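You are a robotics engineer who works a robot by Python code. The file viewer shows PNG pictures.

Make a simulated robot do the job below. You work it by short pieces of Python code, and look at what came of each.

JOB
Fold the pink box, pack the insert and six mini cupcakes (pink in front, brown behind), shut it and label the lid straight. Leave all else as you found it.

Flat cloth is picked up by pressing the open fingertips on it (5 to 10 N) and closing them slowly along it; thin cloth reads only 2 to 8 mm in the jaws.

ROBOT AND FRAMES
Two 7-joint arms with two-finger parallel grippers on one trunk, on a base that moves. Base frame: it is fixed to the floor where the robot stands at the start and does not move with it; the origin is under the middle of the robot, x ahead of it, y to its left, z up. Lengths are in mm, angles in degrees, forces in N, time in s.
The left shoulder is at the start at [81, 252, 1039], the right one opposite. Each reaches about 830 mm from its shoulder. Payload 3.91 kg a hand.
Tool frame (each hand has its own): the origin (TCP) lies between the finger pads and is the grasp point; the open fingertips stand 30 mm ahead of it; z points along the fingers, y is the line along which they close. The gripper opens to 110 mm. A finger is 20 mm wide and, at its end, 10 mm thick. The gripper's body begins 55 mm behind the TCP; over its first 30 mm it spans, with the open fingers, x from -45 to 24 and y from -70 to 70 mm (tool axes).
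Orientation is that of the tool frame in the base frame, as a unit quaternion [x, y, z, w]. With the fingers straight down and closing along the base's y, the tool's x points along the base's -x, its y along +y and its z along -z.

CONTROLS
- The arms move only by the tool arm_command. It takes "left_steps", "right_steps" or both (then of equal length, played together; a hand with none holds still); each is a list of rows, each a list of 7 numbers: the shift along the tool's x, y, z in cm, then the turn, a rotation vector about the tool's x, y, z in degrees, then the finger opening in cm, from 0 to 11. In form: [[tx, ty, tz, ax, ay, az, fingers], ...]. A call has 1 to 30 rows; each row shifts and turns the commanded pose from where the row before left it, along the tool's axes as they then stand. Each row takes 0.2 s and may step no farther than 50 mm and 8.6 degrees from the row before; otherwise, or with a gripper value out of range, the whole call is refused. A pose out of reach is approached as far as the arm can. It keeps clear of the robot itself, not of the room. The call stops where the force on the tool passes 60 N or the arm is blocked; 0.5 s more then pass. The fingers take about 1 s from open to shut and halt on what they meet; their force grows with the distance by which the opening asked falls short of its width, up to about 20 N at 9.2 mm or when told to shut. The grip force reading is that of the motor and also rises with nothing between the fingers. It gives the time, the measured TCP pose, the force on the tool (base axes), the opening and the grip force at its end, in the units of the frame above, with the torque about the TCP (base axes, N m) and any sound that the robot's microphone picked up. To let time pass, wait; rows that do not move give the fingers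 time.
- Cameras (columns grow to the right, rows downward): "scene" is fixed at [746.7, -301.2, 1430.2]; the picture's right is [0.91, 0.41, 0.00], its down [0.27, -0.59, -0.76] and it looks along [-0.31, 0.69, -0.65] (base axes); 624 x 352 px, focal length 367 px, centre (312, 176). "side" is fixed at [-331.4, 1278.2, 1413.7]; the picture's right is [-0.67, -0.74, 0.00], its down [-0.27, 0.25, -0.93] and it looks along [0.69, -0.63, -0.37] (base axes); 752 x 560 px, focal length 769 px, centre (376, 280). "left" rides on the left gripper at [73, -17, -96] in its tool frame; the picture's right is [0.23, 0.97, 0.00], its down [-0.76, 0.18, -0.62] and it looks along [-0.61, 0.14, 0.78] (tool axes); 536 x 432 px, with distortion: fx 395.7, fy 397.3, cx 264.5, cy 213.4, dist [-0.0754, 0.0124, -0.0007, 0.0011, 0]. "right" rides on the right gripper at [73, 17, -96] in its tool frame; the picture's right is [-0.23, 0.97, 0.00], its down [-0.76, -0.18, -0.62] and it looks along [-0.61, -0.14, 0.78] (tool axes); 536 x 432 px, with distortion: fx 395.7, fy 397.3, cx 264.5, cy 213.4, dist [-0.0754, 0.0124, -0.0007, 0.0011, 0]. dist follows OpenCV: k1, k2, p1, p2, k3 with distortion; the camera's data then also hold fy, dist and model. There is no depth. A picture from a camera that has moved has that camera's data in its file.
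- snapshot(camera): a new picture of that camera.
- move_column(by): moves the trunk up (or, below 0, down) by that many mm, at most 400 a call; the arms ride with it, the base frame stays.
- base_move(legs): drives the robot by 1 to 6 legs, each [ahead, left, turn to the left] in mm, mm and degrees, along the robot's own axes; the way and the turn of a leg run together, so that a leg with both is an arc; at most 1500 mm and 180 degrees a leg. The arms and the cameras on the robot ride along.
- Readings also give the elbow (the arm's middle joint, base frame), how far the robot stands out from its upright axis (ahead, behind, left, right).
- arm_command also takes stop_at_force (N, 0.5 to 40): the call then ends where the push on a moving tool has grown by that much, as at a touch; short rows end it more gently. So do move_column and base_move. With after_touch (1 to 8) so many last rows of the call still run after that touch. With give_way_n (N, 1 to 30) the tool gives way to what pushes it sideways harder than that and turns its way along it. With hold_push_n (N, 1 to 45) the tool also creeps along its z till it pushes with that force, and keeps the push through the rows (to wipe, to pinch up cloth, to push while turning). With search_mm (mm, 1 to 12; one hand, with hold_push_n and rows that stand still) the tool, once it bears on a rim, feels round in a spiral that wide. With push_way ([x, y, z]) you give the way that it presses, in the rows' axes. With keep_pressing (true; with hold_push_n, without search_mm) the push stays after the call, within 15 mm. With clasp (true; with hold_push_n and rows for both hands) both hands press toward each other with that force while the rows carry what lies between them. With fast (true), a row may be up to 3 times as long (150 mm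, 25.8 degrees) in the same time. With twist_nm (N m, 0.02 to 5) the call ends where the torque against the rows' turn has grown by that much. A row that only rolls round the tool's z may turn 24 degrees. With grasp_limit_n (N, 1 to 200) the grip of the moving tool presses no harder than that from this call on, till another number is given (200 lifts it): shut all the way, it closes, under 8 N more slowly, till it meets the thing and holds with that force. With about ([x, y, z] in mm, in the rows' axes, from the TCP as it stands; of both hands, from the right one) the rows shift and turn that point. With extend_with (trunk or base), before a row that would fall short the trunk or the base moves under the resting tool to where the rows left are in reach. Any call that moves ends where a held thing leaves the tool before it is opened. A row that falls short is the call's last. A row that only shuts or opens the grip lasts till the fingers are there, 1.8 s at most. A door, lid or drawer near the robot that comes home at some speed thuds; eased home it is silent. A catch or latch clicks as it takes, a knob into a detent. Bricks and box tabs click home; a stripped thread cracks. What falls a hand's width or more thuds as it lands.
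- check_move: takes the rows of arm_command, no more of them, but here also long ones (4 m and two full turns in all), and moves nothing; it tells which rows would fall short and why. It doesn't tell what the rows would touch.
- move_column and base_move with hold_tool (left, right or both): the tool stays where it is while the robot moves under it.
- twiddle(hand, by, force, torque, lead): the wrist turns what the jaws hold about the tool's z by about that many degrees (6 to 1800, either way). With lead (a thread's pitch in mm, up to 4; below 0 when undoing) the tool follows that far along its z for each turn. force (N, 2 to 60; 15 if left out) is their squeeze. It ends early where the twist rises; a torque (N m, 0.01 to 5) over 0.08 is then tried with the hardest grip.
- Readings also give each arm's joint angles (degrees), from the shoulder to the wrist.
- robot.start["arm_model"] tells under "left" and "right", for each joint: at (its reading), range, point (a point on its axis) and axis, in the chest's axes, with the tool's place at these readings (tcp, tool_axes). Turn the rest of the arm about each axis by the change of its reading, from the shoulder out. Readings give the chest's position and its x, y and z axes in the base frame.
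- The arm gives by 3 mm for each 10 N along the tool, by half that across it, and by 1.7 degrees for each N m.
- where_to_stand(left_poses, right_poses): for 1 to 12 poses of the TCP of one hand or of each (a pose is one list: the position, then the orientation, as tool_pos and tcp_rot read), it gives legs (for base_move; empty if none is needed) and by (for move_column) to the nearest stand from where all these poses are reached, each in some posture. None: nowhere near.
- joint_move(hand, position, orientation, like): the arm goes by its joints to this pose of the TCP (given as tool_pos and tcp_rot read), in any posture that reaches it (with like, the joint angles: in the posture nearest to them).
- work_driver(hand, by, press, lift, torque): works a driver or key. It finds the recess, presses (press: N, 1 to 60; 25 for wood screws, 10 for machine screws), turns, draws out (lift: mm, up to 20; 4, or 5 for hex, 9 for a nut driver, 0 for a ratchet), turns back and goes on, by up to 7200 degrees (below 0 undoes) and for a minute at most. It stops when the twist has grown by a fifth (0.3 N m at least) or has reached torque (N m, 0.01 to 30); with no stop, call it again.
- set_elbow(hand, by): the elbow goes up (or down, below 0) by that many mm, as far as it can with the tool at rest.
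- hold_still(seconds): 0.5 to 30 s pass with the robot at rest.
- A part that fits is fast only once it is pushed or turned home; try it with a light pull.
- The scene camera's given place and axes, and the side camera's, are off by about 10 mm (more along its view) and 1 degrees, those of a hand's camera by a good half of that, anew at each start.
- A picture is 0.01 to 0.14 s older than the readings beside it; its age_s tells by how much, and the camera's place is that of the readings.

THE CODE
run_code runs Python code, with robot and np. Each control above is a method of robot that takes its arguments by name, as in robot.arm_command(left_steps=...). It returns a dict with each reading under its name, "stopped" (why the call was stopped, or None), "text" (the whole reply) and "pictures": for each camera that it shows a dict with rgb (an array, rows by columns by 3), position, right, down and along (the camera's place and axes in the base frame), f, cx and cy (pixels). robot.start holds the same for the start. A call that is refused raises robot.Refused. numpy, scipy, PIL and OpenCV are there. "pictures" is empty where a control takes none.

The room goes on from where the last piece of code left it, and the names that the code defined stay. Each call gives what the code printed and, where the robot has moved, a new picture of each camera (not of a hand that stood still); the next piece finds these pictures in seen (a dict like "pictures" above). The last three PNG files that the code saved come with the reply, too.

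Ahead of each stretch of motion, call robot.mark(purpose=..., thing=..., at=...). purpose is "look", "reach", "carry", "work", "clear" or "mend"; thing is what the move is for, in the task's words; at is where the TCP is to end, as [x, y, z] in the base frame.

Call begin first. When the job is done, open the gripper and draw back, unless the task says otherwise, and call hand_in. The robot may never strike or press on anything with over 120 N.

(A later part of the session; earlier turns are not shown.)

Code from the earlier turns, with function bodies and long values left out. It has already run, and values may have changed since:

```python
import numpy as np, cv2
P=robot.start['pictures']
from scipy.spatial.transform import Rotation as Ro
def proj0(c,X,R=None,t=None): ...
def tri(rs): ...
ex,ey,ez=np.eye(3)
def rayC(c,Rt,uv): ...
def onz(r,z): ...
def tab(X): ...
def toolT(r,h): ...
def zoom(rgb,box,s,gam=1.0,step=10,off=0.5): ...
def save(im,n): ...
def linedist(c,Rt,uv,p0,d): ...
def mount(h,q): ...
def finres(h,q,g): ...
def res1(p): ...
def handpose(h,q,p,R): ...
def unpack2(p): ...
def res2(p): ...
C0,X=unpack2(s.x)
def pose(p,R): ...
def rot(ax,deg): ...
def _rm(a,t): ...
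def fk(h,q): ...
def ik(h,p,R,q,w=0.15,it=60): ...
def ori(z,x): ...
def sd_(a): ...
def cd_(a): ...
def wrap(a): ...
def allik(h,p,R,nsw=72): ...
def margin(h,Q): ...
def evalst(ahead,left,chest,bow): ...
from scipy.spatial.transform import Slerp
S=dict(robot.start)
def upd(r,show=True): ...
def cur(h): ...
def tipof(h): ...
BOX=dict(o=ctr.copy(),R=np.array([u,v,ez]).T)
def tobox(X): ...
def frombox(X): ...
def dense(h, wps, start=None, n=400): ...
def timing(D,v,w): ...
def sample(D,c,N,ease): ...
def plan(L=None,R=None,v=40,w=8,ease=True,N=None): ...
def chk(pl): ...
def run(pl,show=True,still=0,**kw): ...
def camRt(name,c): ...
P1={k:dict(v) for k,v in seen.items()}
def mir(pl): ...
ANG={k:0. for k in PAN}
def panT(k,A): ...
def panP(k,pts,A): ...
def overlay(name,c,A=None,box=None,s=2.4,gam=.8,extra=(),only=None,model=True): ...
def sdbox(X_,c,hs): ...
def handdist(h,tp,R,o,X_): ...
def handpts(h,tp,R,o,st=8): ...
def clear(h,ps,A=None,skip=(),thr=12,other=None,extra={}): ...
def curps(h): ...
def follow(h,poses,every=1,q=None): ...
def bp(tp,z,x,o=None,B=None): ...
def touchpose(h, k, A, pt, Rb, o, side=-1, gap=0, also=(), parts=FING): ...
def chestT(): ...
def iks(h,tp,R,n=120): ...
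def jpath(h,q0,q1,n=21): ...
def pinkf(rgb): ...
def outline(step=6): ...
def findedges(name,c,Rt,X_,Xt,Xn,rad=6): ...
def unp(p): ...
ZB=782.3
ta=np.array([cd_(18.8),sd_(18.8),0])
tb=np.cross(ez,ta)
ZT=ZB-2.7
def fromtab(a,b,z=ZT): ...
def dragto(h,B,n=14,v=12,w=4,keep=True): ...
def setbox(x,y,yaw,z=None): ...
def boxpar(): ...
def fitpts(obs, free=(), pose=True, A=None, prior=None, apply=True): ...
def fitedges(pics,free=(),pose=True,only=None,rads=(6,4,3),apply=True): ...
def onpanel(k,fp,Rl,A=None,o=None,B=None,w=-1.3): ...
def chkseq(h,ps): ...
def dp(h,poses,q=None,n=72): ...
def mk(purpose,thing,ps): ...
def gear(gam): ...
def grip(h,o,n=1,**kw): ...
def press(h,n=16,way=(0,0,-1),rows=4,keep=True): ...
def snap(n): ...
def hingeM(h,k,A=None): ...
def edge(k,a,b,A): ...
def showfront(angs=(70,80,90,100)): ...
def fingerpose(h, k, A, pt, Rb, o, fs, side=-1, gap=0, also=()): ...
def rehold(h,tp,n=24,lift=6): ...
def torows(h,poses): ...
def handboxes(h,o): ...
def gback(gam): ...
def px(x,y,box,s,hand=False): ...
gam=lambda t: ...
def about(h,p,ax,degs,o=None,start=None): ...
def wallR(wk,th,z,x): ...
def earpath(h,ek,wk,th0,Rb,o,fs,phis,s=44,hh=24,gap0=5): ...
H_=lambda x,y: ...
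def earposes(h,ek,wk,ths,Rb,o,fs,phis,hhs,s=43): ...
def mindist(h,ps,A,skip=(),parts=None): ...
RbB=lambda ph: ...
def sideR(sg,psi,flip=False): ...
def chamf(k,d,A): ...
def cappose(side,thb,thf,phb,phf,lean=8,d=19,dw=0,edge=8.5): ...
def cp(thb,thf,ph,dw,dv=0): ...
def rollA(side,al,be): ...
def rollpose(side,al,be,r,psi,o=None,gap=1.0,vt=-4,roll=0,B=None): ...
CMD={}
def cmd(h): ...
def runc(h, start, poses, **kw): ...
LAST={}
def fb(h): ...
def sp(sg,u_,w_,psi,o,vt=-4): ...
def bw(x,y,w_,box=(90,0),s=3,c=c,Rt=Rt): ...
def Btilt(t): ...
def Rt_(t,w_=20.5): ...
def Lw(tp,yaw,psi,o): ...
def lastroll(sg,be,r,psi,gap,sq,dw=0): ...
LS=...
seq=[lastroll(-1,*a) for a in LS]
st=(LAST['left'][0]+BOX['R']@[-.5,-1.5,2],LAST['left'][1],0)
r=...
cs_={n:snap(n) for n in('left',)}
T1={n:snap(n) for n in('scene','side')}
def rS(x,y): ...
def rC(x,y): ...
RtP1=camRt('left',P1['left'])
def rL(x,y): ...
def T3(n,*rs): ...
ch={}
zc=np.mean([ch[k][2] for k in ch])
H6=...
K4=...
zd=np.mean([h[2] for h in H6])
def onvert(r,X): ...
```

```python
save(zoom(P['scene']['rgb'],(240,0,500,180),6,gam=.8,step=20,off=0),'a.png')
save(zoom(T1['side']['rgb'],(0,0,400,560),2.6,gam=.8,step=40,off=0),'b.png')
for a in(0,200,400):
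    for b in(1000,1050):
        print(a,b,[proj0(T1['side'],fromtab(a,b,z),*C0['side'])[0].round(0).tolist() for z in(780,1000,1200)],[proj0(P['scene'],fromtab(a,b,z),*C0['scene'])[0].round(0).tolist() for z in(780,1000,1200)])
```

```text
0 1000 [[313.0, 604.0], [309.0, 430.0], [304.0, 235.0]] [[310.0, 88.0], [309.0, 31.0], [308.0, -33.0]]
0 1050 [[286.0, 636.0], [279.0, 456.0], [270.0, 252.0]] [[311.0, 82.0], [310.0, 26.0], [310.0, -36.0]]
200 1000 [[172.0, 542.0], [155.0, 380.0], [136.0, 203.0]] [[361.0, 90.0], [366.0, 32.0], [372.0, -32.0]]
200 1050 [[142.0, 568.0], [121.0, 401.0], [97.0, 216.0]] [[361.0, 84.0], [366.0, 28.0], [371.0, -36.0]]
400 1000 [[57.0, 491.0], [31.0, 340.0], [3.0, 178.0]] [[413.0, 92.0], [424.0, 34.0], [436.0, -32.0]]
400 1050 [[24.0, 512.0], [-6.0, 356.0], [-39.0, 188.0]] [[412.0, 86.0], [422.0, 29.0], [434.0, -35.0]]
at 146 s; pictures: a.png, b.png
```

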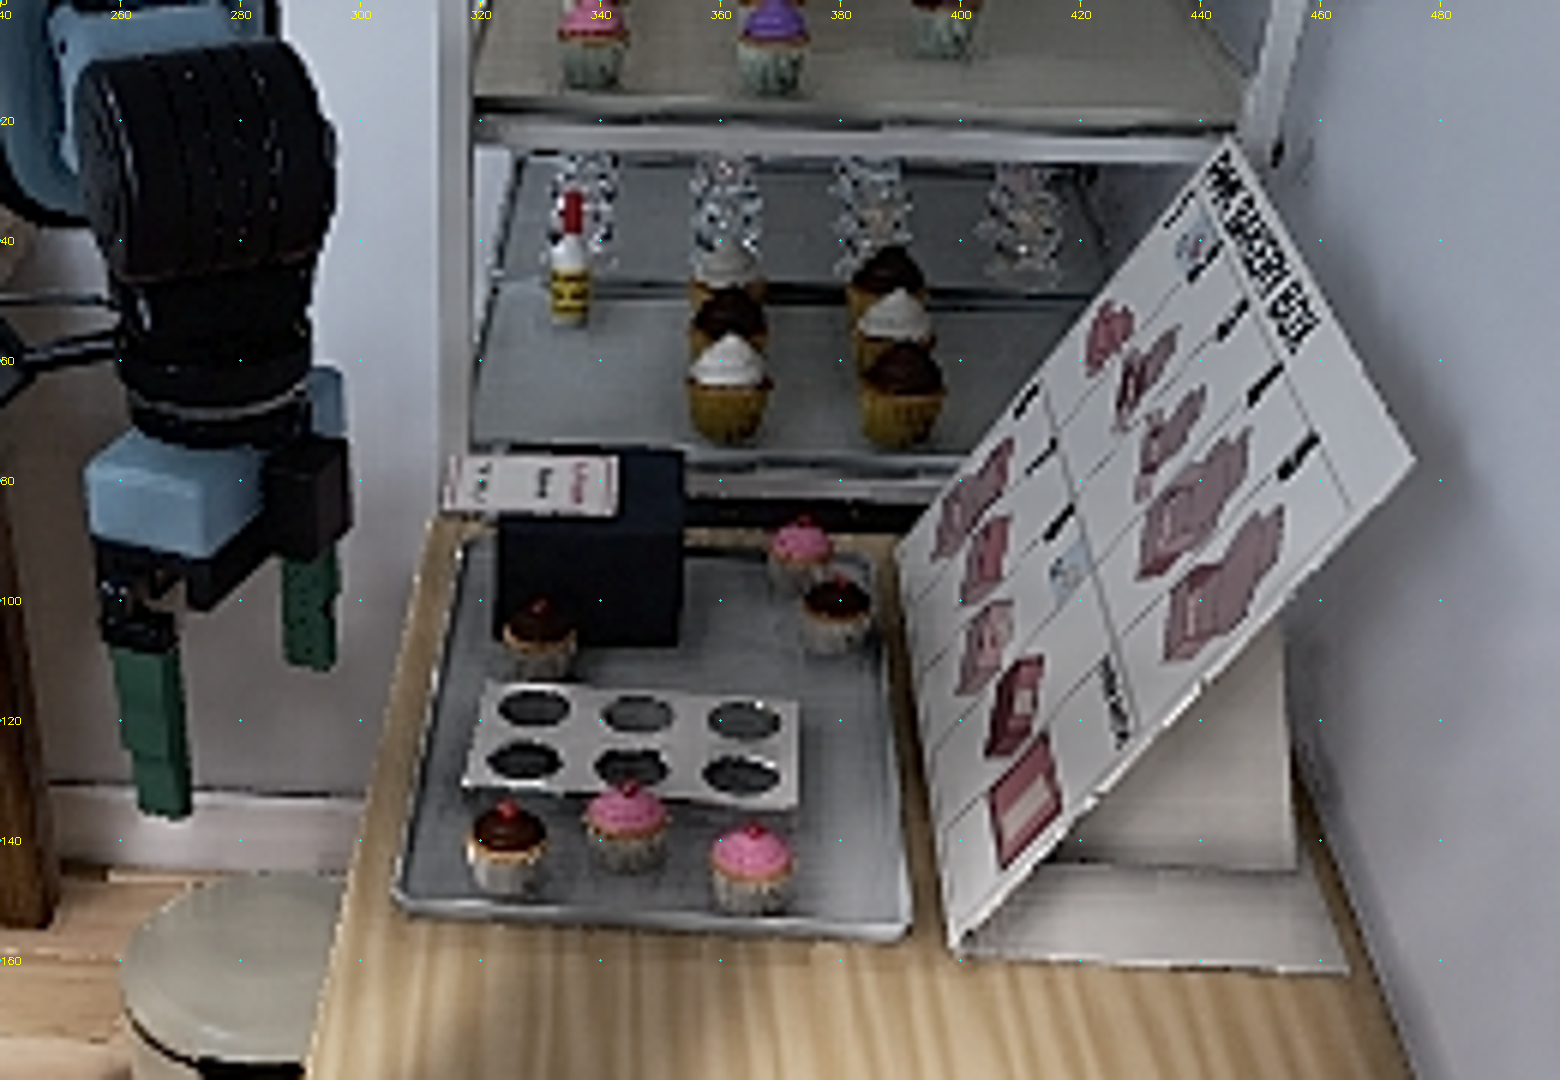

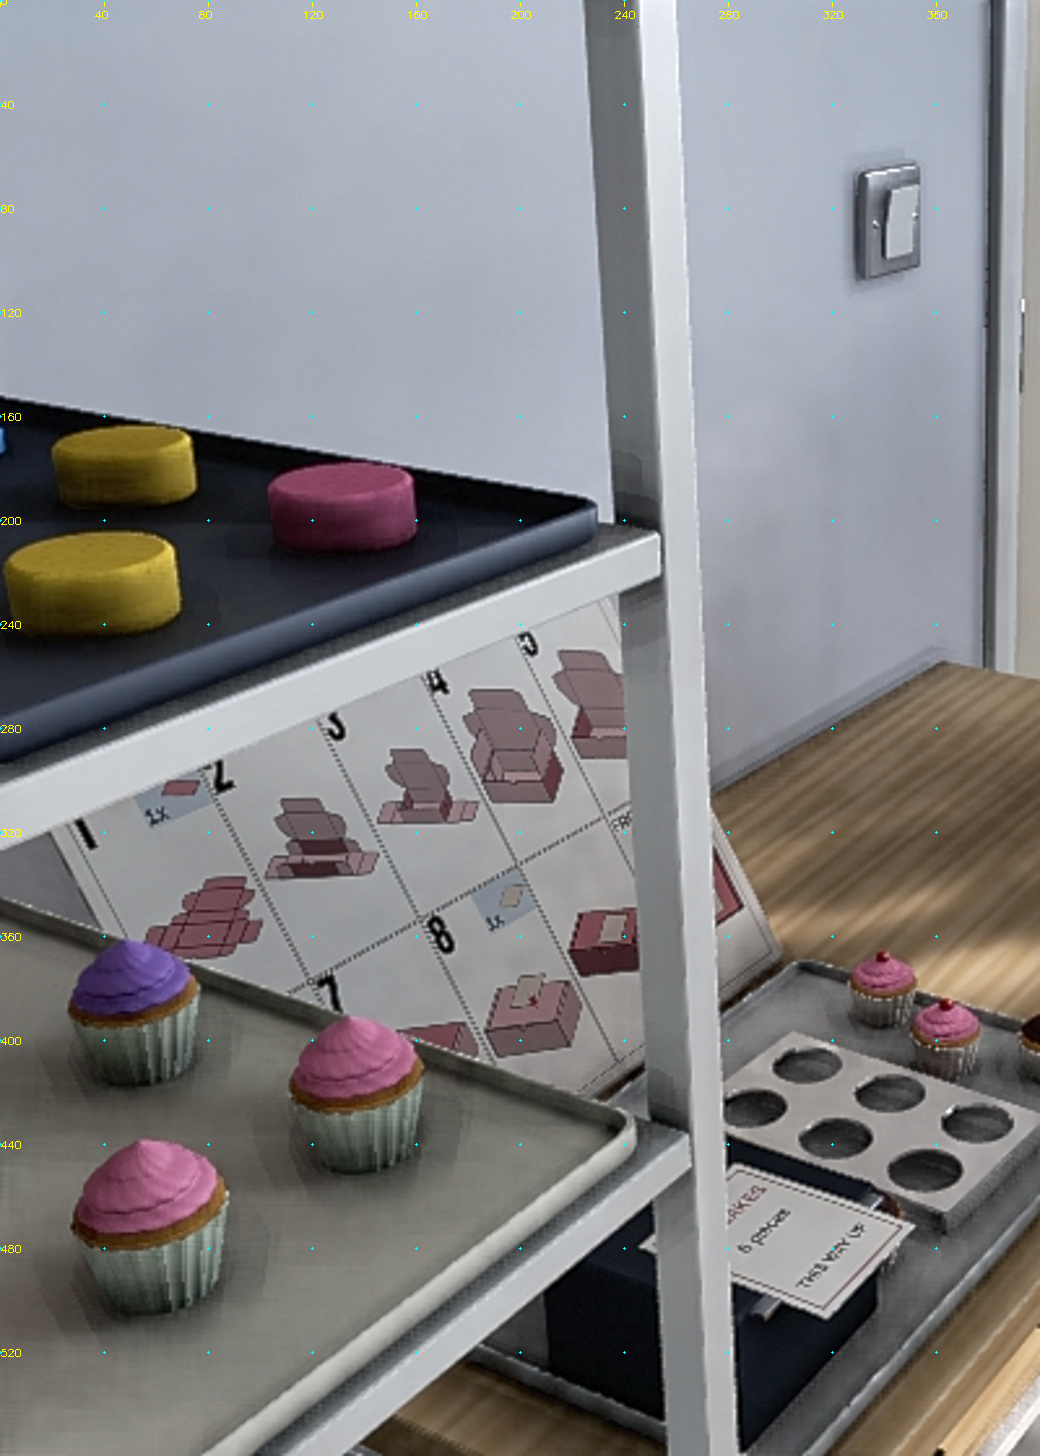

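```python
print('robot tab',tab(np.r_[S['robot x, y, heading'][:2],0]),'shoulder',[tab(np.array(S['chest position'])+np.array(S['chest axes']).T@[20,s*252,0]).round(0) for s in(1,-1)])
RT=np.array([-tb,ta,ez]).T   # frame with u=-b, v=a
def mkB(a,b): return dict(o=fromtab(a,b,ZB),R=RT.copy())
def leanR(yaw,lean,R0=None):
    # fingers down, camera toward -v turned by yaw (ccw from above), leaning toward the camera
    return (RT if R0 is None else R0)@rot(ez,yaw)@ori((0,sd_(lean),-cd_(lean)),(0,-1,0))
def flappose(side,lam,phi,B,eta=18,t=72,d=36,o=0,back=88):
    sg=1 if side=='R' else -1; A=dict(ANG); A.update({'back':back,'lid':lam+90-back,'fl'+side:phi})
    Rl=ori((-sg*sd_(eta),-cd_(eta),0),(sg,0,0))
    return onpanel('fl'+side,(sg*(97+d),134.5+t),Rl,A,o,B),A
def keyposes(B):
    K={}
    K['insPick']=('left',(fromtab(148,720,ZT+8),leanR(0,0),20)); K['insPlace']=('left',(B['o']+[0,0,6],leanR(-90,0),20))
    for n,(a,b,yw) in dict(bA=(86,605,0),pB=(208,598,0),bB=(88,814,-90),bC=(262,861,0),pC=(244,938,0)).items(): K[n]=('left',(fromtab(a,b,ZT+21),leanR(yw,10),42))
    for n,(u_,v_,w_) in dict(FR=(58,-25,18),FRh=(58,-25,100),FL=(-58,-25,100),BR=(58,29,18)).items(): K[n]=('left',(B['o']+B['R']@[u_,v_,w_],leanR(0,10),42))
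    for s,h in(('L','left'),('R','right')):
        for lam,phi in((-3,0),(5,95),(40,95)): K['f%s%d_%d'%(s,lam,phi)]=(h,flappose(s,lam,phi,B)[0])
    K['tk0']=('right',(B['o']+B['R']@[25,-45,212],B['R']@ori((-.2,0,-1),(1,0,0)),20)); K['tk1']=('right',(B['o']+B['R']@[25,-25,90],B['R']@ori((-.2,.3,-1),(1,0,0)),20))
    return K
def evalstand(ar,br,aB,bB,dz=0):
    cur_=np.r_[S['robot x, y, heading'][:2],0]; new=fromtab(ar,br,0); Q_=rot(ez,S['robot x, y, heading'][2]-18.8); out=[]
    for n,(h,(tp,R,o)) in keyposes(mkB(aB,bB)).items():
        Q,E,L=iks(h,cur_+Q_@(tp-new)-[0,0,dz],Q_@R,60); out.append('%s:%d/%d'%(n,margin(h,Q).max() if len(Q) else -1,L))
    print((ar,br,aB,bB,dz),' '.join(out))
for c_ in((-305,400,150,360),(-340,400,150,360),(-370,400,150,360),(-340,370,170,355),(-370,430,130,360)): evalstand(*c_)
```

```text
robot tab [-305.5  117.9    0. ] shoulder [array([-242.,  367., 1148.]), array([-251., -137., 1148.])]
(-305, 400, 150, 360, 0) insPick:35/424 insPlace:28/510 bA:13/325 pB:39/439 bB:32/412 bC:50/531 pC:52/551 FR:21/499 FRh:21/484 FL:32/409 BR:19/536 fL-3_0:44/489 fL5_95:28/393 fL40_95:13/323 fR-3_0:42/481 fR5_95:21/360 fR40_95:5/282 tk0:26/385 tk1:18/349
(-340, 400, 150, 360, 0) insPick:41/457 insPlace:27/538 bA:20/357 pB:45/472 bB:39/441 bC:50/562 pC:51/580 FR:20/523 FRh:20/509 FL:38/438 BR:17/562 fL-3_0:45/524 fL5_95:35/424 fL40_95:18/346 fR-3_0:43/516 fR5_95:28/393 fR40_95:10/308 tk0:34/417 tk1:25/380
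(-370, 400, 150, 360, 0) insPick:41/485 insPlace:24/562 bA:26/385 pB:46/501 bB:45/466 bC:50/590 pC:47/606 FR:19/544 FRh:19/531 FL:37/463 BR:14/585 fL-3_0:43/553 fL5_95:38/450 fL40_95:23/368 fR-3_0:42/546 fR5_95:35/421 fR40_95:15/332 tk0:37/445 tk1:31/407
(-340, 370, 170, 355, 0) insPick:43/462 insPlace:29/541 bA:20/354 pB:43/470 bB:43/455 bC:49/574 pC:50/596 FR:23/521 FRh:24/507 FL:38/442 BR:20/563 fL-3_0:42/540 fL5_95:37/430 fL40_95:18/347 fR-3_0:42/537 fR5_95:34/420 fR40_95:15/334 tk0:39/444 tk1:32/408
(-370, 430, 130, 360, 0) insPick:43/482 insPlace:21/562 bA:27/389 pB:43/505 bB:43/454 bC:48/580 pC:49/592 FR:14/550 FRh:15/537 FL:34/462 BR:10/589 fL-3_0:43/539 fL5_95:38/447 fL40_95:23/371 fR-3_0:40/526 fR5_95:28/394 fR40_95:9/305 tk0:34/417 tk1:25/379
at 146 s; pictures: none, as the robot has not moved
```

```python
tL,tR=tipof('left'),tipof('right'); ctr=(tL+tR)/2; du=(tR-tL); yaw=np.degrees(np.arctan2(du[1],du[0])); print('yaw by tips',yaw,'centre',tobox(ctr),np.linalg.norm(du))
setbox(*(frombox([1.5,0,0])[:2]),-74.85)
G={h:(tobox(tipof(h))+[0,0,1.2 if h=='left' else 0],BOX['R'].T@cur(h)[1]) for h in('left','right')}; print(G)
def held(B): return {h:(B['o']+B['R']@G[h][0],B['R']@G[h][1],0) for h in G}
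hd=S['robot x, y, heading'][2]; rp=np.r_[S['robot x, y, heading'][:2],0]; rn=fromtab(-350,375,0); Bt=mkB(160,352)
Q_=rot(ez,hd-18.8); B1=dict(o=rp+Q_@(Bt['o']-rn)+[0,0,16],R=Q_@Bt['R'])
def Bmix(Ba,Bb,f,dz): return dict(o=Ba['o']+(Bb['o']-Ba['o'])*[f,f,0]+[0,0,dz],R=Slerp([0,1],Ro.from_matrix([Ba['R'],Bb['R']]))(f).as_matrix())
Bs=[Bmix(BOX,B1,f,dz) for f,dz in((0,0),(.02,7),(.12,13),(.34,16),(.6,16),(.84,16),(.96,16),(1,16))]
seq={h:[held(B)[h] for B in Bs] for h in G}
mk('carry','pink box',held(Bt)['left'])
CMD.update(left=LAST['left'],right=LAST['right'])
try: r=run(seq)
finally: CMD.clear()
fb('left'); fb('right')
if not r['stopped']:
    d=rot(ez,-hd-.55)@(rn-rp); print('leg',d)
    r=upd(robot.base_move(legs=[[float(d[0]),float(d[1]),float(18.8-hd)]])); print(S['robot x, y, heading'],tab(np.r_[S['robot x, y, heading'][:2],0]))
    print('tips',tab(tipof('left')),tab(tipof('right')))
```

```text
yaw by tips -74.80920210107404 centre [ 1.7 -3.3 17.3] 211.6017363382914
{'left': (array([-105.6,   -3.4,   17.7]), array([[ 0., -1., -0.],
       [-1., -0.,  0.],
       [-0.,  0., -1.]])), 'right': (array([106. ,  -3.3,  18.1]), array([[-0., -1.,  0.],
       [-1.,  0., -0.],
       [ 0., -0., -1.]]))}
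t 147.8 stopped: None
  left tip [640.  191.6 815.5] box [-80.2  88.5  33.2] F [1.1, -4.1, 0.0] M [-0.07, 0.04, 0.0] w 8.8 20.2 q [108, 23, -99, 91, 83, -78, 70]
  right tip [705.2  -9.8 816.2] box [131.2  98.8  33.9] F [-0.4, 4.1, -0.4] M [0.04, 0.01, 0.07] w 9.1 20.0 q [88, 28, -72, 95, -113, 96, -118]
  > left joints allow a turn about the tool's z of: [240.0, -100.0]
  > right joints allow a turn about the tool's z of: [300.0, -50.0]
   left Fbox [ 4.2 -0.   0. ] Mv -0.06 psi -0.2
   right Fbox [-4.1  0.7 -0.4] Mv 0.04 psi 0.0
leg [-47.  256.6   0. ]
t 151.0 stopped: None
  left tip [512.4 426.6 813.8] box [-340.4   26.7   31.5] F [1.3, -2.3, -0.7] M [-0.1, -0.02, 0.03] w 8.8 20.4 q [108, 23, -99, 91, 83, -78, 70]
  right tip [578.6 227.6 817.3] box [-131.1   38.6   35. ] F [-1.6, 2.2, 0.7] M [0.06, 0.0, 0.06] w 9.1 20.1 q [88, 28, -72, 95, -113, 96, -118]
[57.3, 184.3, 18.7] [-351.6  370.4    0. ]
tips [157.3 453.1 813.8] [155.8 243.4 817.3]
at 151 s; pictures: scene, right, left, side
```

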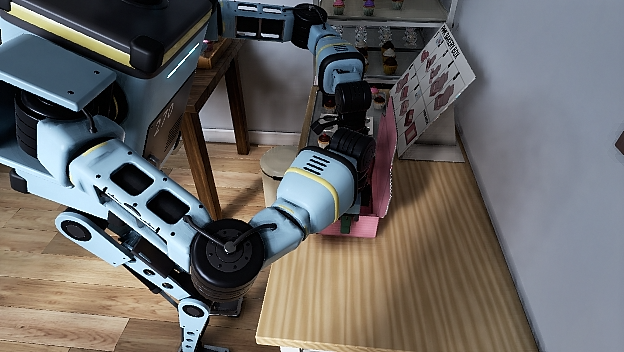

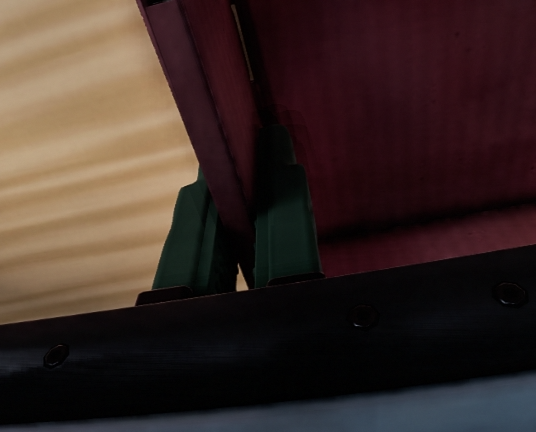

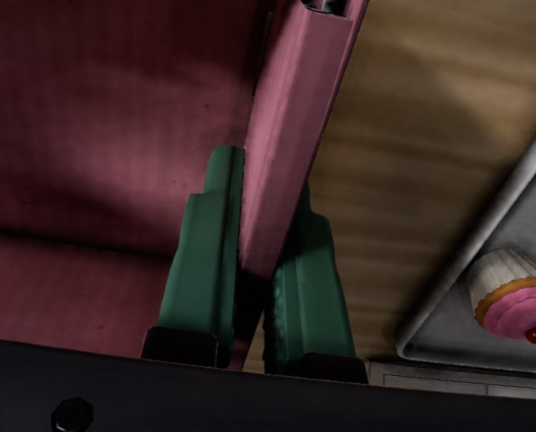

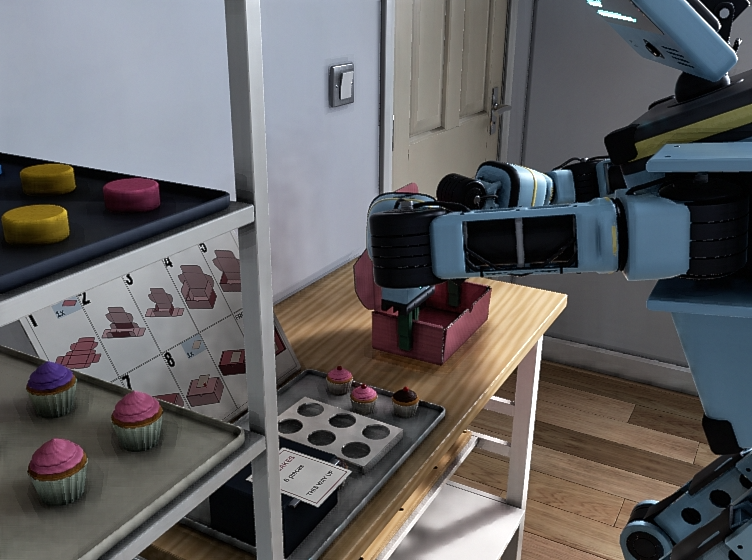

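```python
mk('carry','pink box',(tipof('left')-[0,0,16],cur('left')[1],0))
seq={h:[(tipof(h)-[0,0,dz],cur(h)[1],0) for dz in(3,9,13.5,15.5,16.3)] for h in G}
r=run(seq); 
tL,tR=tipof('left'),tipof('right'); du=tR-tL; yaw=np.degrees(np.arctan2(du[1],du[0])); Rb=rot(ez,yaw); o_=(tL+tR)/2-Rb@(G['left'][0]+G['right'][0])/2
setbox(o_[0],o_[1],yaw); print('box',tab(BOX['o']),yaw+90-18.8,'dz',o_[2]-ZB)
def tpz(a,b,z,yaw=0,lean=0,o=44): return (fromtab(a,b,ZT+z),leanR(yaw,lean),o)
wL=[(tL+[0,0,4],cur('left')[1],26),(tL+[0,0,45],cur('left')[1],30),bp((-112,-8,92),(0,0,-1),(0,-1,0),34),tpz(146,560,108,0,0,40),tpz(147,670,100),tpz(147.7,719.8,70,-1.9)]
wR=[(tR+[0,0,4],cur('right')[1],26),(tR+[0,0,45],cur('right')[1],30),bp((112,-8,92),(0,0,-1),(0,-1,0),34),bp((160,-10,160),(-.15,0,-1),(.6,-1,0),40),bp((195,20,225),(-sd_(18),0,-cd_(18)),(1,0,0),40)]
pl=plan(L=wL,R=wR,v=36,w=8)
pl={h:[(tipof(h),cur(h)[1],26)]*2+pl[h] for h in pl}
for h in pl: print(h,len(pl[h]),[x for p in pl[h][5:] for x in clear(h,p,thr=12)])
chk(pl); PLN=pl
```

```text
t 152.1 stopped: None
  left tip [511.5 428.  799.3] box [-342.1   26.2   17. ] F [-1.3, -0.6, 1.9] M [0.0, -0.13, -0.01] w 8.8 20.3 q [106, 22, -100, 90, 81, -77, 70]
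  right tip [579.  228.7 800.2] box [-132.    39.3   17.9] F [0.5, -0.3, 1.1] M [0.05, -0.04, 0.03] w 9.1 20.0 q [87, 28, -73, 94, -114, 94, -119]
  > left joints allow a turn about the tool's z of: [240.0, -100.0]
  > right joints allow a turn about the tool's z of: [300.0, -50.0]
box [160.1 349.7 782.3] -0.07016435322329428 dz -0.45024013920362904
left 18 ['tip-/topL 11', 'tip-/inL 10']
right 18 []
check: right hand would fall short: row 13, 14, 15, 16, 17, 18 (row 13: joint 7 at its end (1 is at the shoulder); short by 10.0 mm and 6.0 degrees; another posture of the arm reaches the last pose; with extend_with the robot looks for a place from which the rows are in reach)
at 152 s; pictures: scene, right, left, side
```

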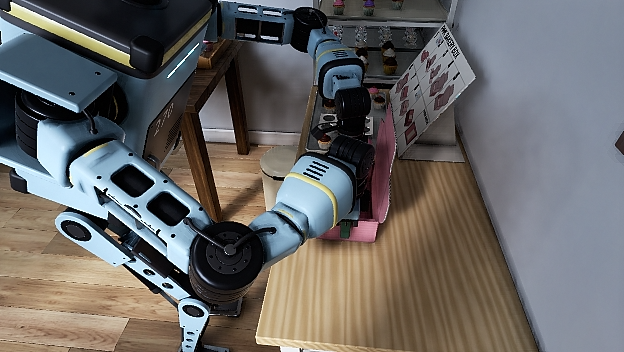

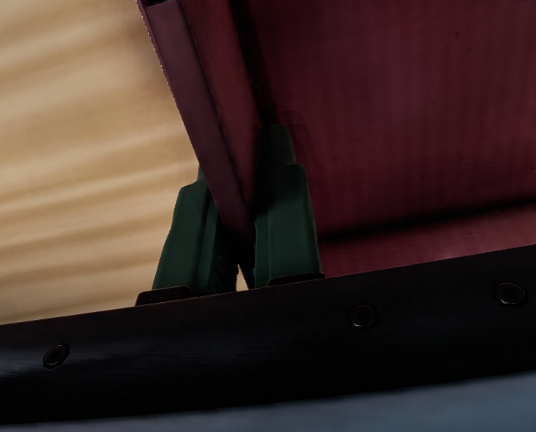

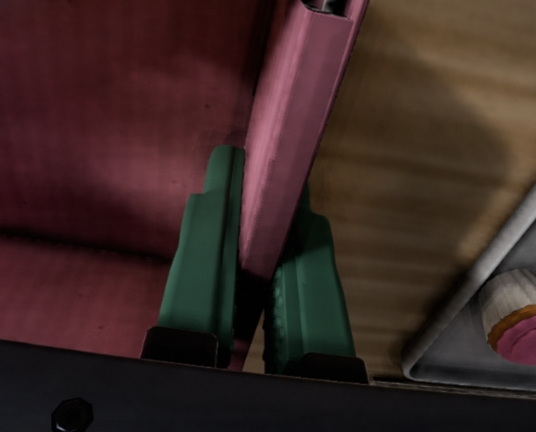

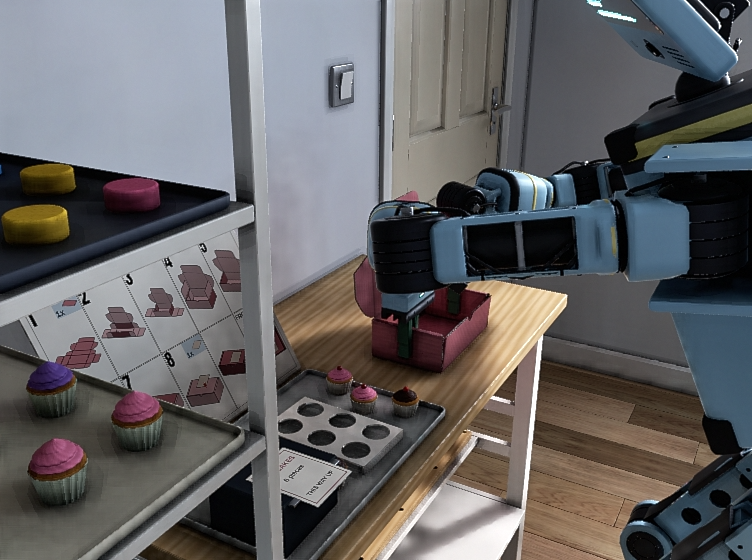

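```python
wL[2]=bp((-108,-8,94),(0,0,-1),(0,-1,0),34)
wR=[(tR+[0,0,4],cur('right')[1],26),(tR+[0,0,45],cur('right')[1],28),bp((110,-10,94),(0,0,-1),(0,-1,0),30),bp((185,-95,135),(-.2,0,-1),(0,-1,0),30)]
pL=plan(L=wL,v=38)['left']; pR=plan(R=wR,N=10)['right']; pR=pR+[pR[-1]]*(len(pL)-len(pR))
pl={'left':[(tipof('left'),cur('left')[1],26)]+[(p[0],p[1],max(26,p[2])) for p in pL],'right':[(tipof('right'),cur('right')[1],26)]+[(p[0],p[1],max(26,p[2])) for p in pR]}
mk('reach','insert',wL[-1])
if 'every row' in chk(pl)['text']: r=run(pl)
cs_={n:snap(n) for n in('scene','side','left')}
def circ(X,r_,n=24): return [X+r_*(cd_(t)*ex+sd_(t)*ey) for t in np.linspace(0,360,n+1)]
save(overlay('left',cs_['left'],s=3,gam=.7,extra=[circ(h,20.4) for h in H6]+[circ(ch[k],4) for k in ch]),'a.png')
save(overlay('scene',cs_['scene'],box=(260,60,460,280),s=5.5),'b.png')
save(overlay('side',cs_['side'],box=(300,170,540,420),s=4.5),'c.png')
```

```text
check: every row is in reach
t 155.6 stopped: None
  left tip [416.1 676.3 847.2] box [-370.8  -13.9   64.9] F [0.7, -0.6, -0.9] M [-0.01, 0.0, 0.02] w 44.1 0.1 q [110, 60, -98, 100, 85, -79, 39]
  right tip [515.9 124.3 916.9] box [184.1 -96.7 134.6] F [0.4, 0.4, 0.5] M [0.0, 0.0, 0.0] w 30.1 0.0 q [86, 54, -58, 124, -96, 95, -115]
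  > left joints allow a turn about the tool's z of: [210.0, -130.0]
  > right joints allow a turn about the tool's z of: [290.0, -50.0]
at 156 s; pictures: scene, right, left, side, a.png, b.png, c.png
```

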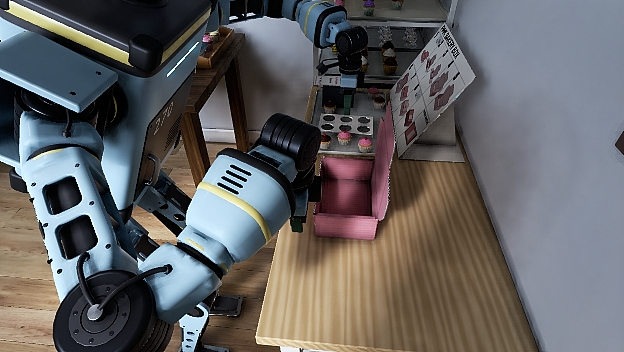

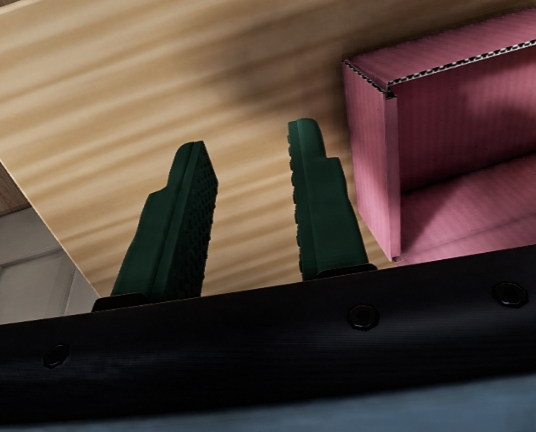

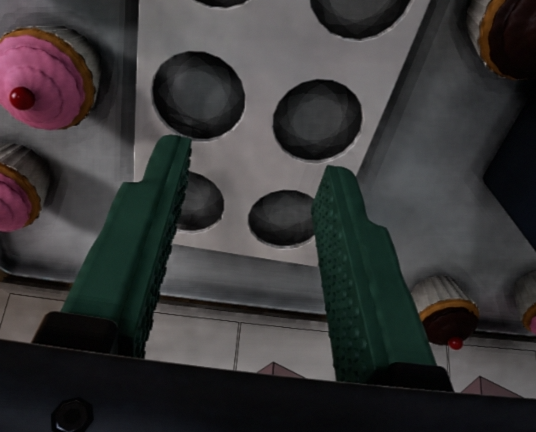

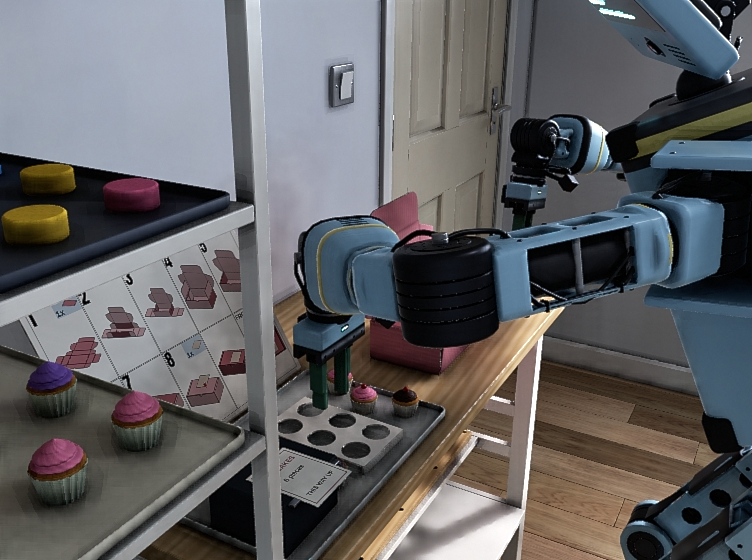

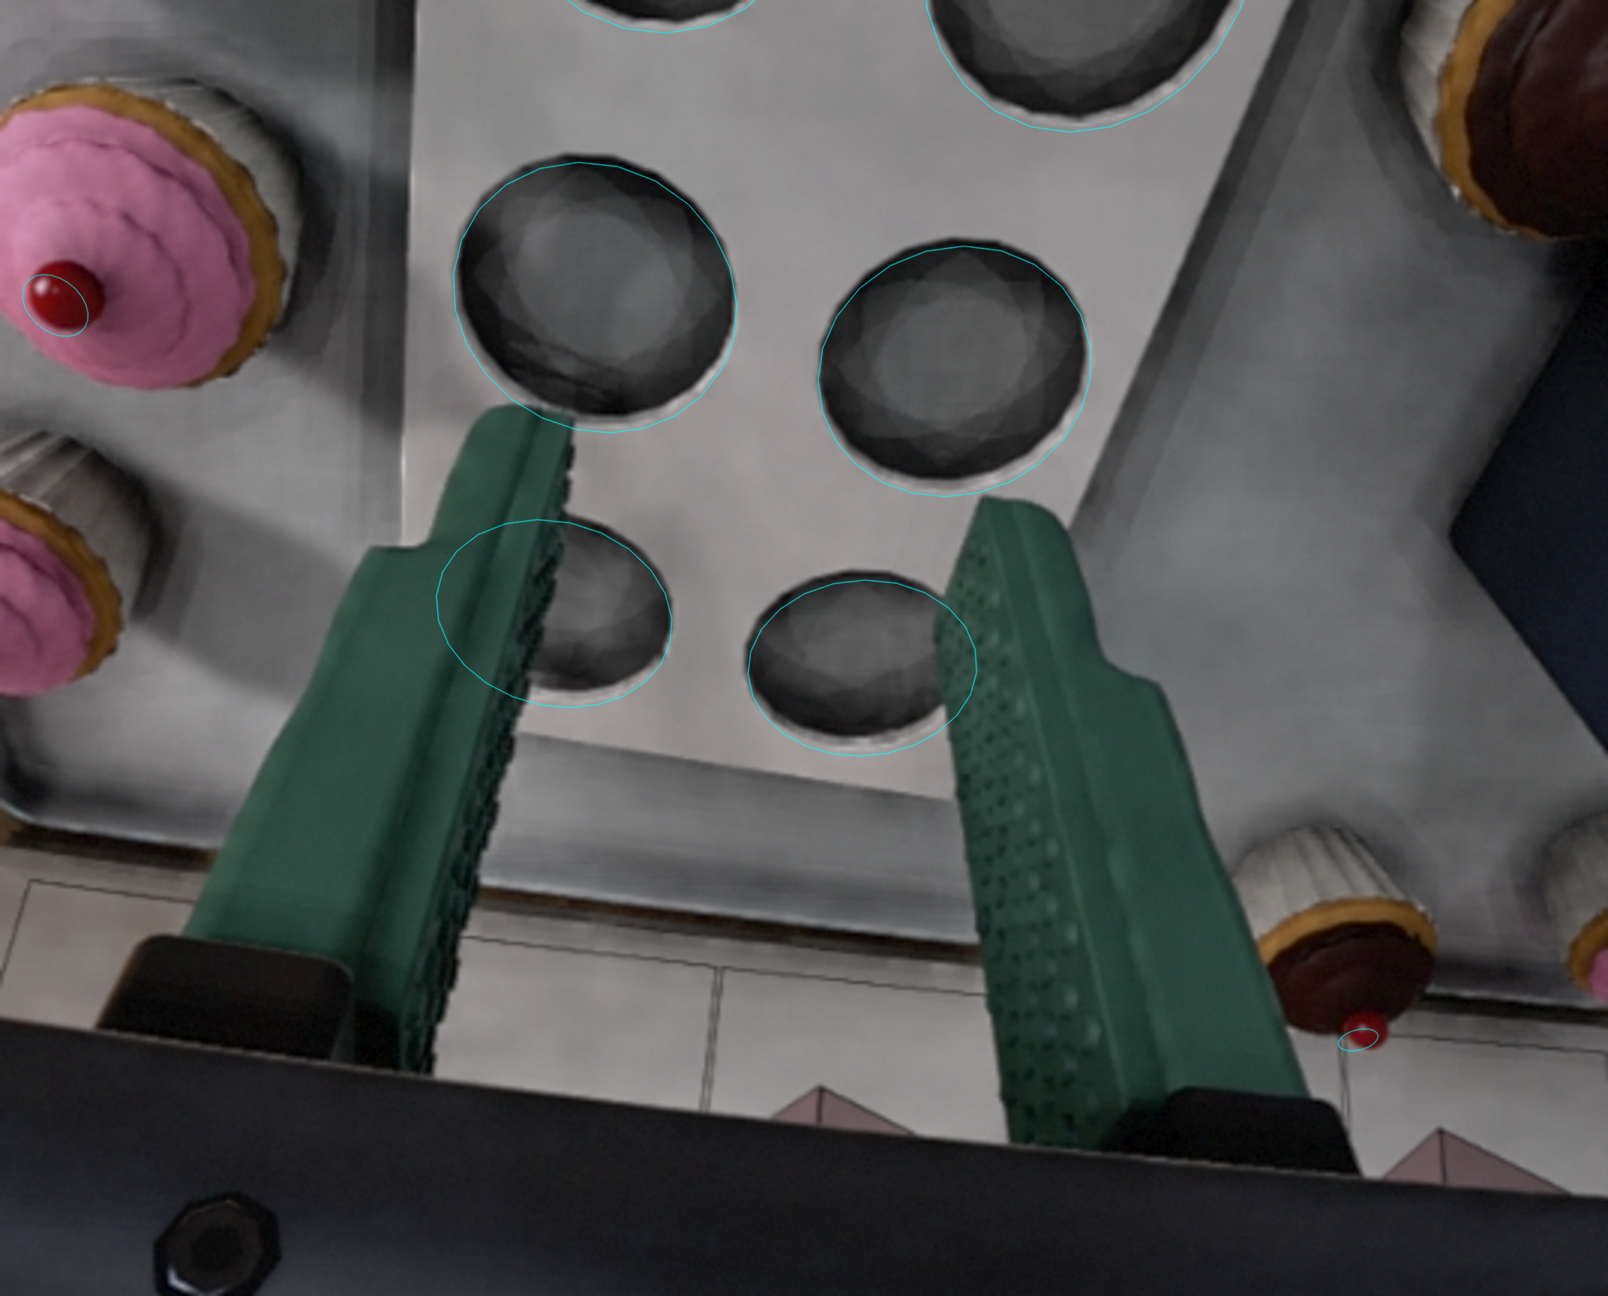

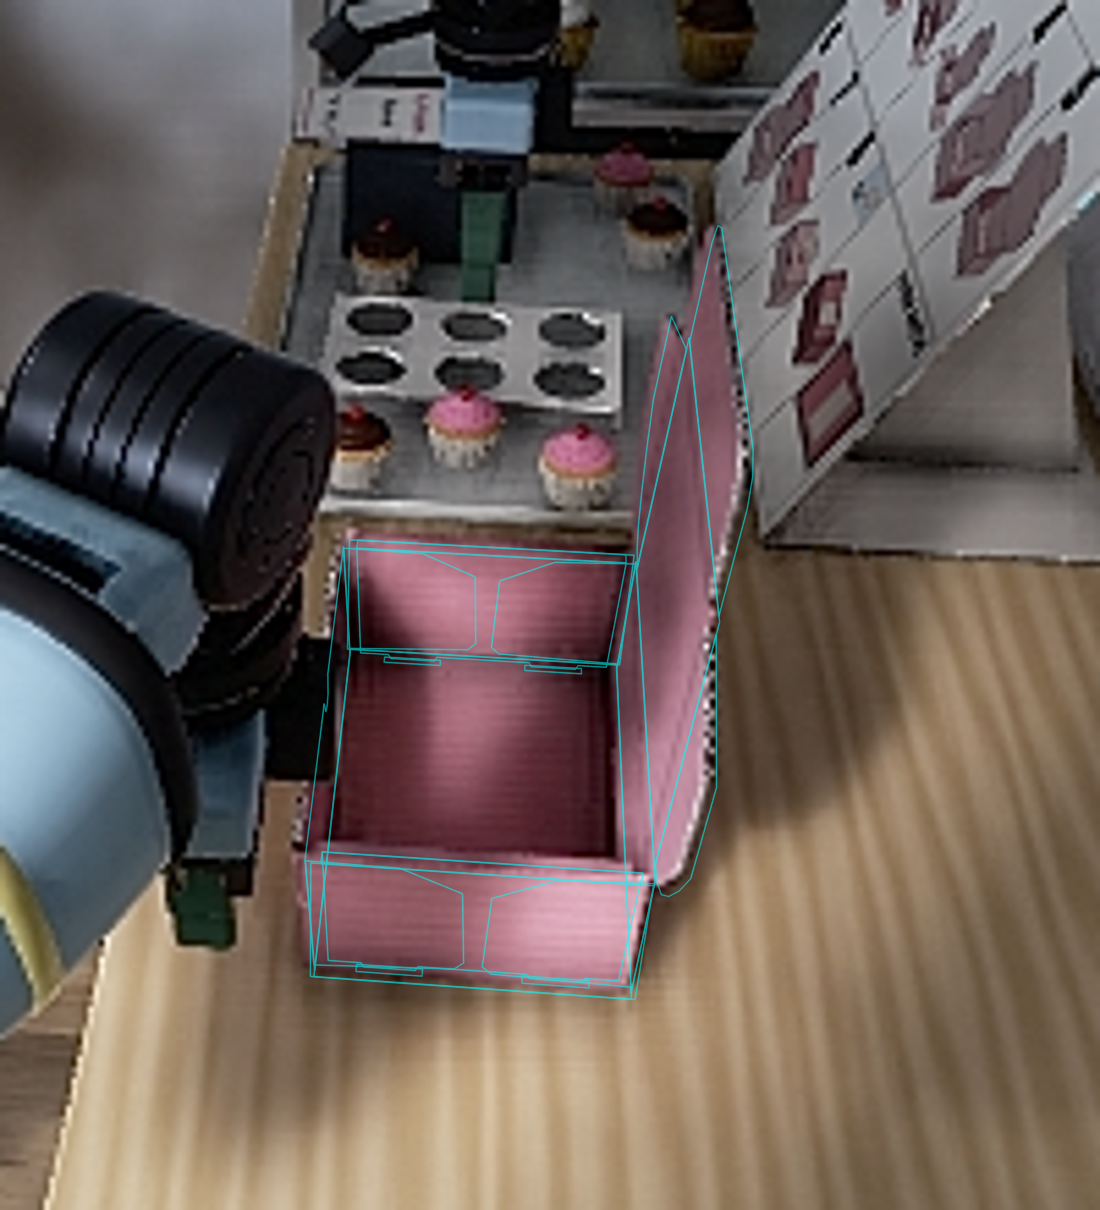

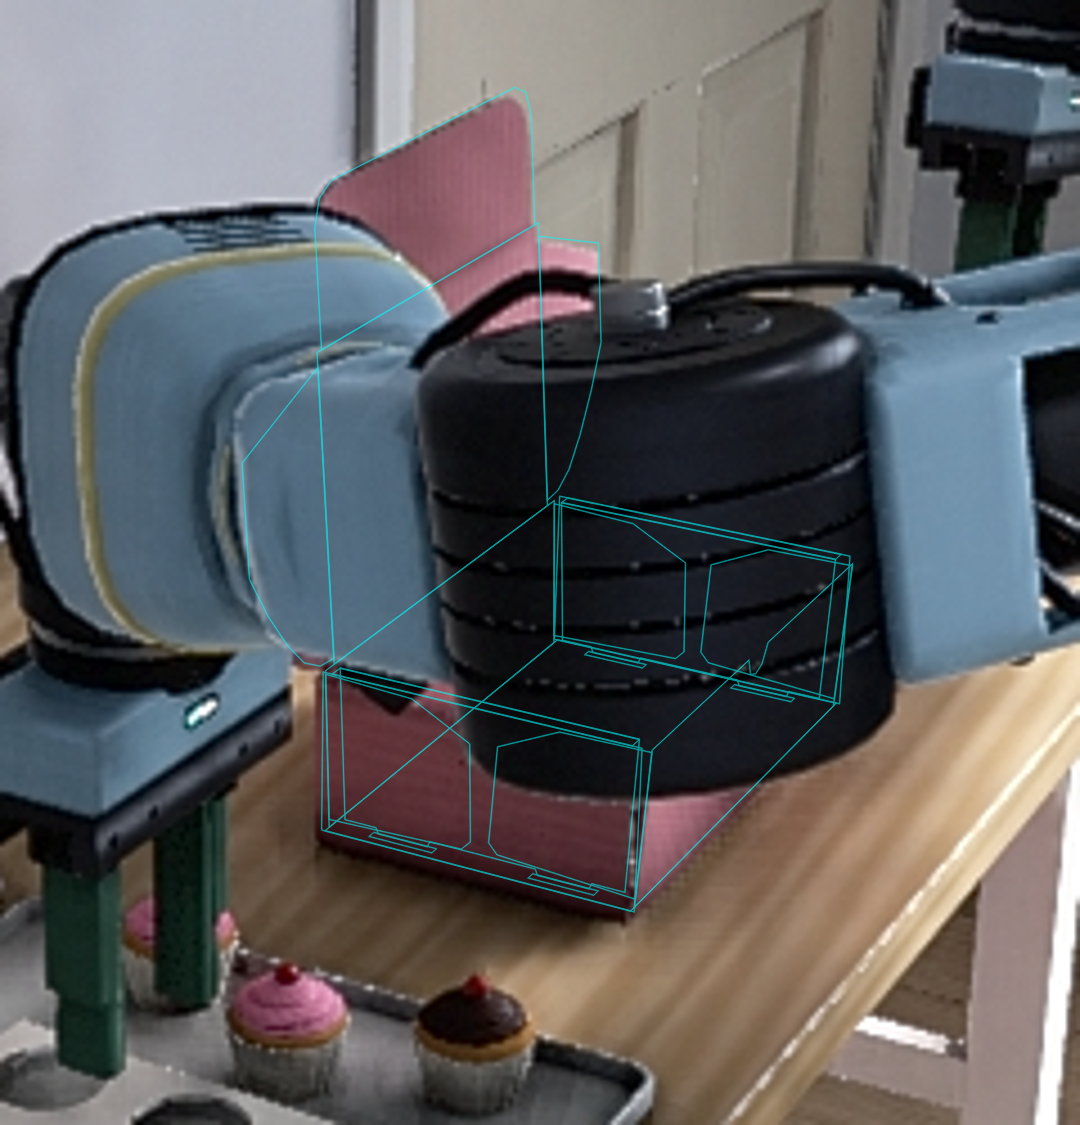

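```python
cs_['right']=snap('right')
fitedges([(n,cs_[n]) for n in('scene','side')],free=('front','back','lid'),apply=False,only=('front','back','lid','tuck','flL','flR','outL','outR'))
save(overlay('right',cs_['right'],box=(300,0,536,280),s=4,gam=.7),'a.png')
c=cs_['left']; Rt=camRt('left',c)
def L3(x,y,z,s=3): return onz(rayC(c,Rt,px(x,y,(0,0),s,True)),z)
hA=np.mean([L3(457,285,zd),L3(735,295,zd),L3(585,153,zd),L3(603,425,zd)],0); hB=np.mean([L3(820,365,zd),L3(1089,355,zd),L3(962,238,zd),L3(945,490,zd)],0)
print(tab(hA),tab(hB),tab(H6[2]),tab(H6[3]))
INS=(H6[2]+H6[3])/2-1.2*ta; print(tab(INS))
e1,e2=tab(L3(417,0,zd)),tab(L3(403,540,zd)); print('edge angle',np.degrees(np.arctan2(e2[1]-e1[1],e2[0]-e1[0])))
e1,e2=tab(L3(1288,0,zd)),tab(L3(1071,527,zd)); print('edge angle',np.degrees(np.arctan2(e2[1]-e1[1],e2[0]-e1[0])))
print('cherries',tab(L3(66,296,zc)),tab(L3(1365,1029,zc)))
```

```text
box [539.8 335.5 -71.4] tab [153.9 358. ] yaw/table -0.2 {'front': np.float64(90.5), 'back': np.float64(84.1), 'lid': np.float64(2.4)} [78, 45] med res 0.18
[144.8 692.8 798.3] [146.4 746.2 798.3] [146.6 692.9 798.5] [148.6 746.8 798.1]
[146.4 719.9 798.3]
edge angle -1.8423654938730853
edge angle -1.4923879293130065
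cherries [143.8 631.4 825.8] [258.1 860.6 825.8]
at 156 s; pictures: a.png
```

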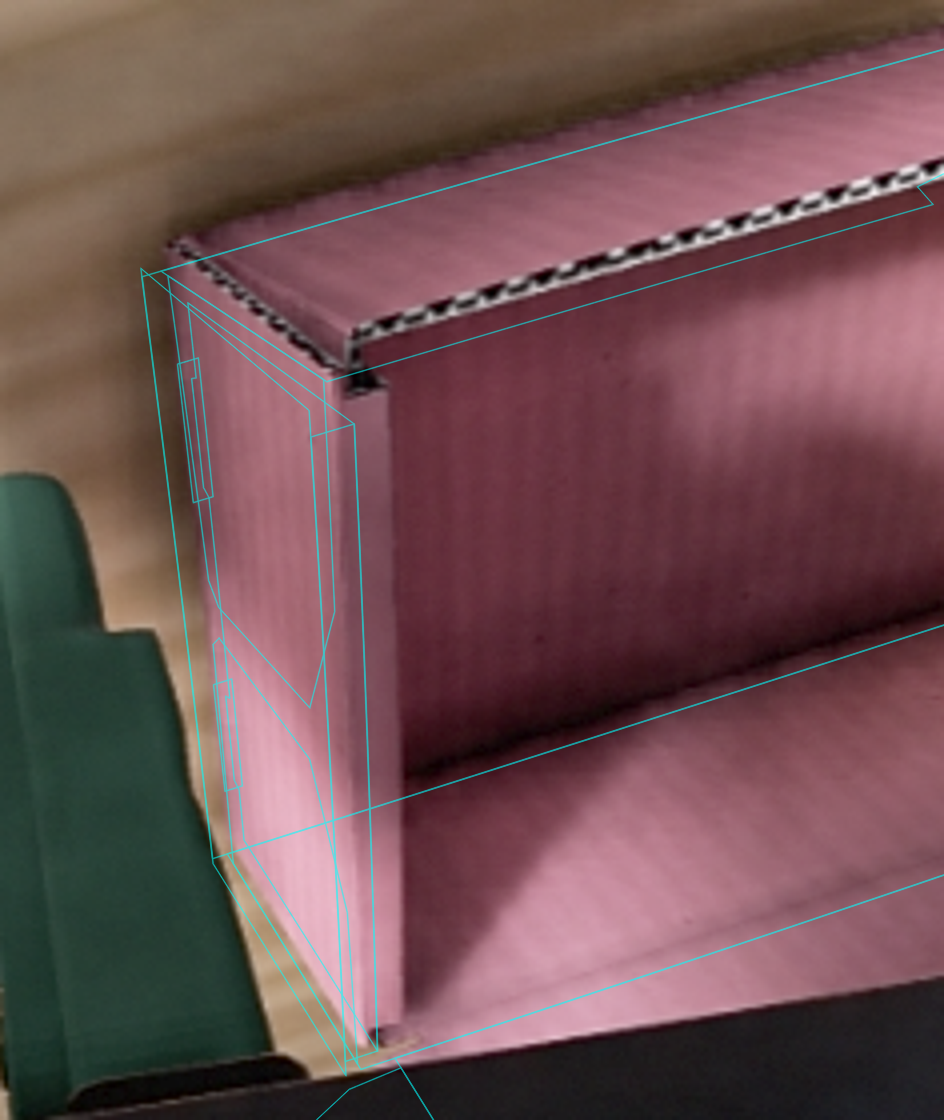

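```python
cR=cs_['right']; pr=lambda x,y:px(x,y,(300,0),4,True); pc=lambda x,y:px(x,y,(260,60),5.5); ps_=lambda x,y:px(x,y,(300,170),4.5)
obs=[('right',cR,'outR',(107.5,-68,-2),pr(168,243)),('right',cR,'topR',(176.5,-64,-.5),pr(343,392)),('right',cR,'topR',(183,-64,-.5),pr(385,385)),('right',cR,'topR',(183,64,-.5),pr(401,1025)),('right',cR,'front',(104,-134),pr(352,333)),('right',cR,'front',(12,-134),pr(944,165)),
 ('scene',cs_['scene'],'base',(109,-68,-2.5),pc(312,975)),('scene',cs_['scene'],'base',(109,68,-2.5),pc(633,995)),('side',cs_['side'],'base',(-109,-68,-2.5),ps_(630,920)),('side',cs_['side'],'base',(-109,68,-2.5),ps_(317,838)),('scene',cs_['scene'],'topL',(-176.5,-64,-.5),pc(347,531))]
fitpts(obs[:5]+obs[6:],free=('front',))
fitedges([(n,cs_[n]) for n in('scene','side')],free=('back','lid'),pose=False,only=('lid','tuck','flL','flR'))
save(np.hstack([overlay('right',cR,box=(300,0,536,280),s=3,gam=.7),overlay('scene',cs_['scene'],box=(290,90,410,258),s=5)]),'a.png')
pg=(np.r_[INS[:2],ZT+8.5],leanR(-1.8,0),44)
mk('reach','insert',pg)
r=run(plan(L=[(pg[0]+[0,0,25],pg[1],42),(pg[0],pg[1],40)],v=22))
if not r['stopped'] and abs(S['left_wrist_force'][2])<3: r=grip('left',0,grasp_limit_n=10)
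c=snap('left'); save(overlay('left',c,s=2,gam=.7,model=False,extra=[circ(h-1.2*ta,20.4) for h in H6]),'b.png'); print(tab(tipof('left')))
```

```text
box [543.4 333.  -71.6] tab [156.5 354.5] yaw/table -0.4 {'front': np.float64(85.4)} res [-3.3 -1.1  0.5  1.8  1.   0.3 -0.4  1.2  1.9 -0.1 -2.1 -0.5 -1.8  0.4  0.7  1.5  0.7  1.   0.9  0.2]
box [543.4 333.  -71.6] tab [156.5 354.5] yaw/table -0.4 {'back': np.float64(87.3), 'lid': np.float64(-1.1)} [67, 47] med res 0.24
t 156.9 stopped: None
  left tip [416.  675.4 788.8] box [-365.1  -13.     6.5] F [-0.6, 0.7, 0.0] M [-0.02, 0.01, 0.0] w 40.4 0.0 q [104, 58, -99, 97, 81, -72, 40]
  right tip [515.9 124.4 917. ] box [189.3 -91.9 134.7] F [0.1, 0.6, -0.7] M [0.0, -0.03, -0.02] w 30.1 0.1 q [86, 54, -58, 124, -96, 95, -115]
  > left joints allow a turn about the tool's z of: [210.0, -130.0]
t 158.6 stopped: None
  left tip [415.9 675.6 788.8] box [-365.4  -13.     6.5] F [-0.5, 0.2, 0.9] M [-0.03, -0.01, -0.01] w 12.4 9.6 q [104, 58, -99, 97, 81, -72, 40]
  right tip [515.8 124.3 916.9] box [189.4 -92.  134.6] F [-1.0, 0.1, 0.5] M [-0.01, 0.0, 0.02] w 30.1 0.1 q [86, 54, -58, 124, -96, 95, -115]
  > left joints allow a turn about the tool's z of: [210.0, -130.0]
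[146.2 719.9 788.8]
at 159 s; pictures: scene, left, side, a.png, b.png
```

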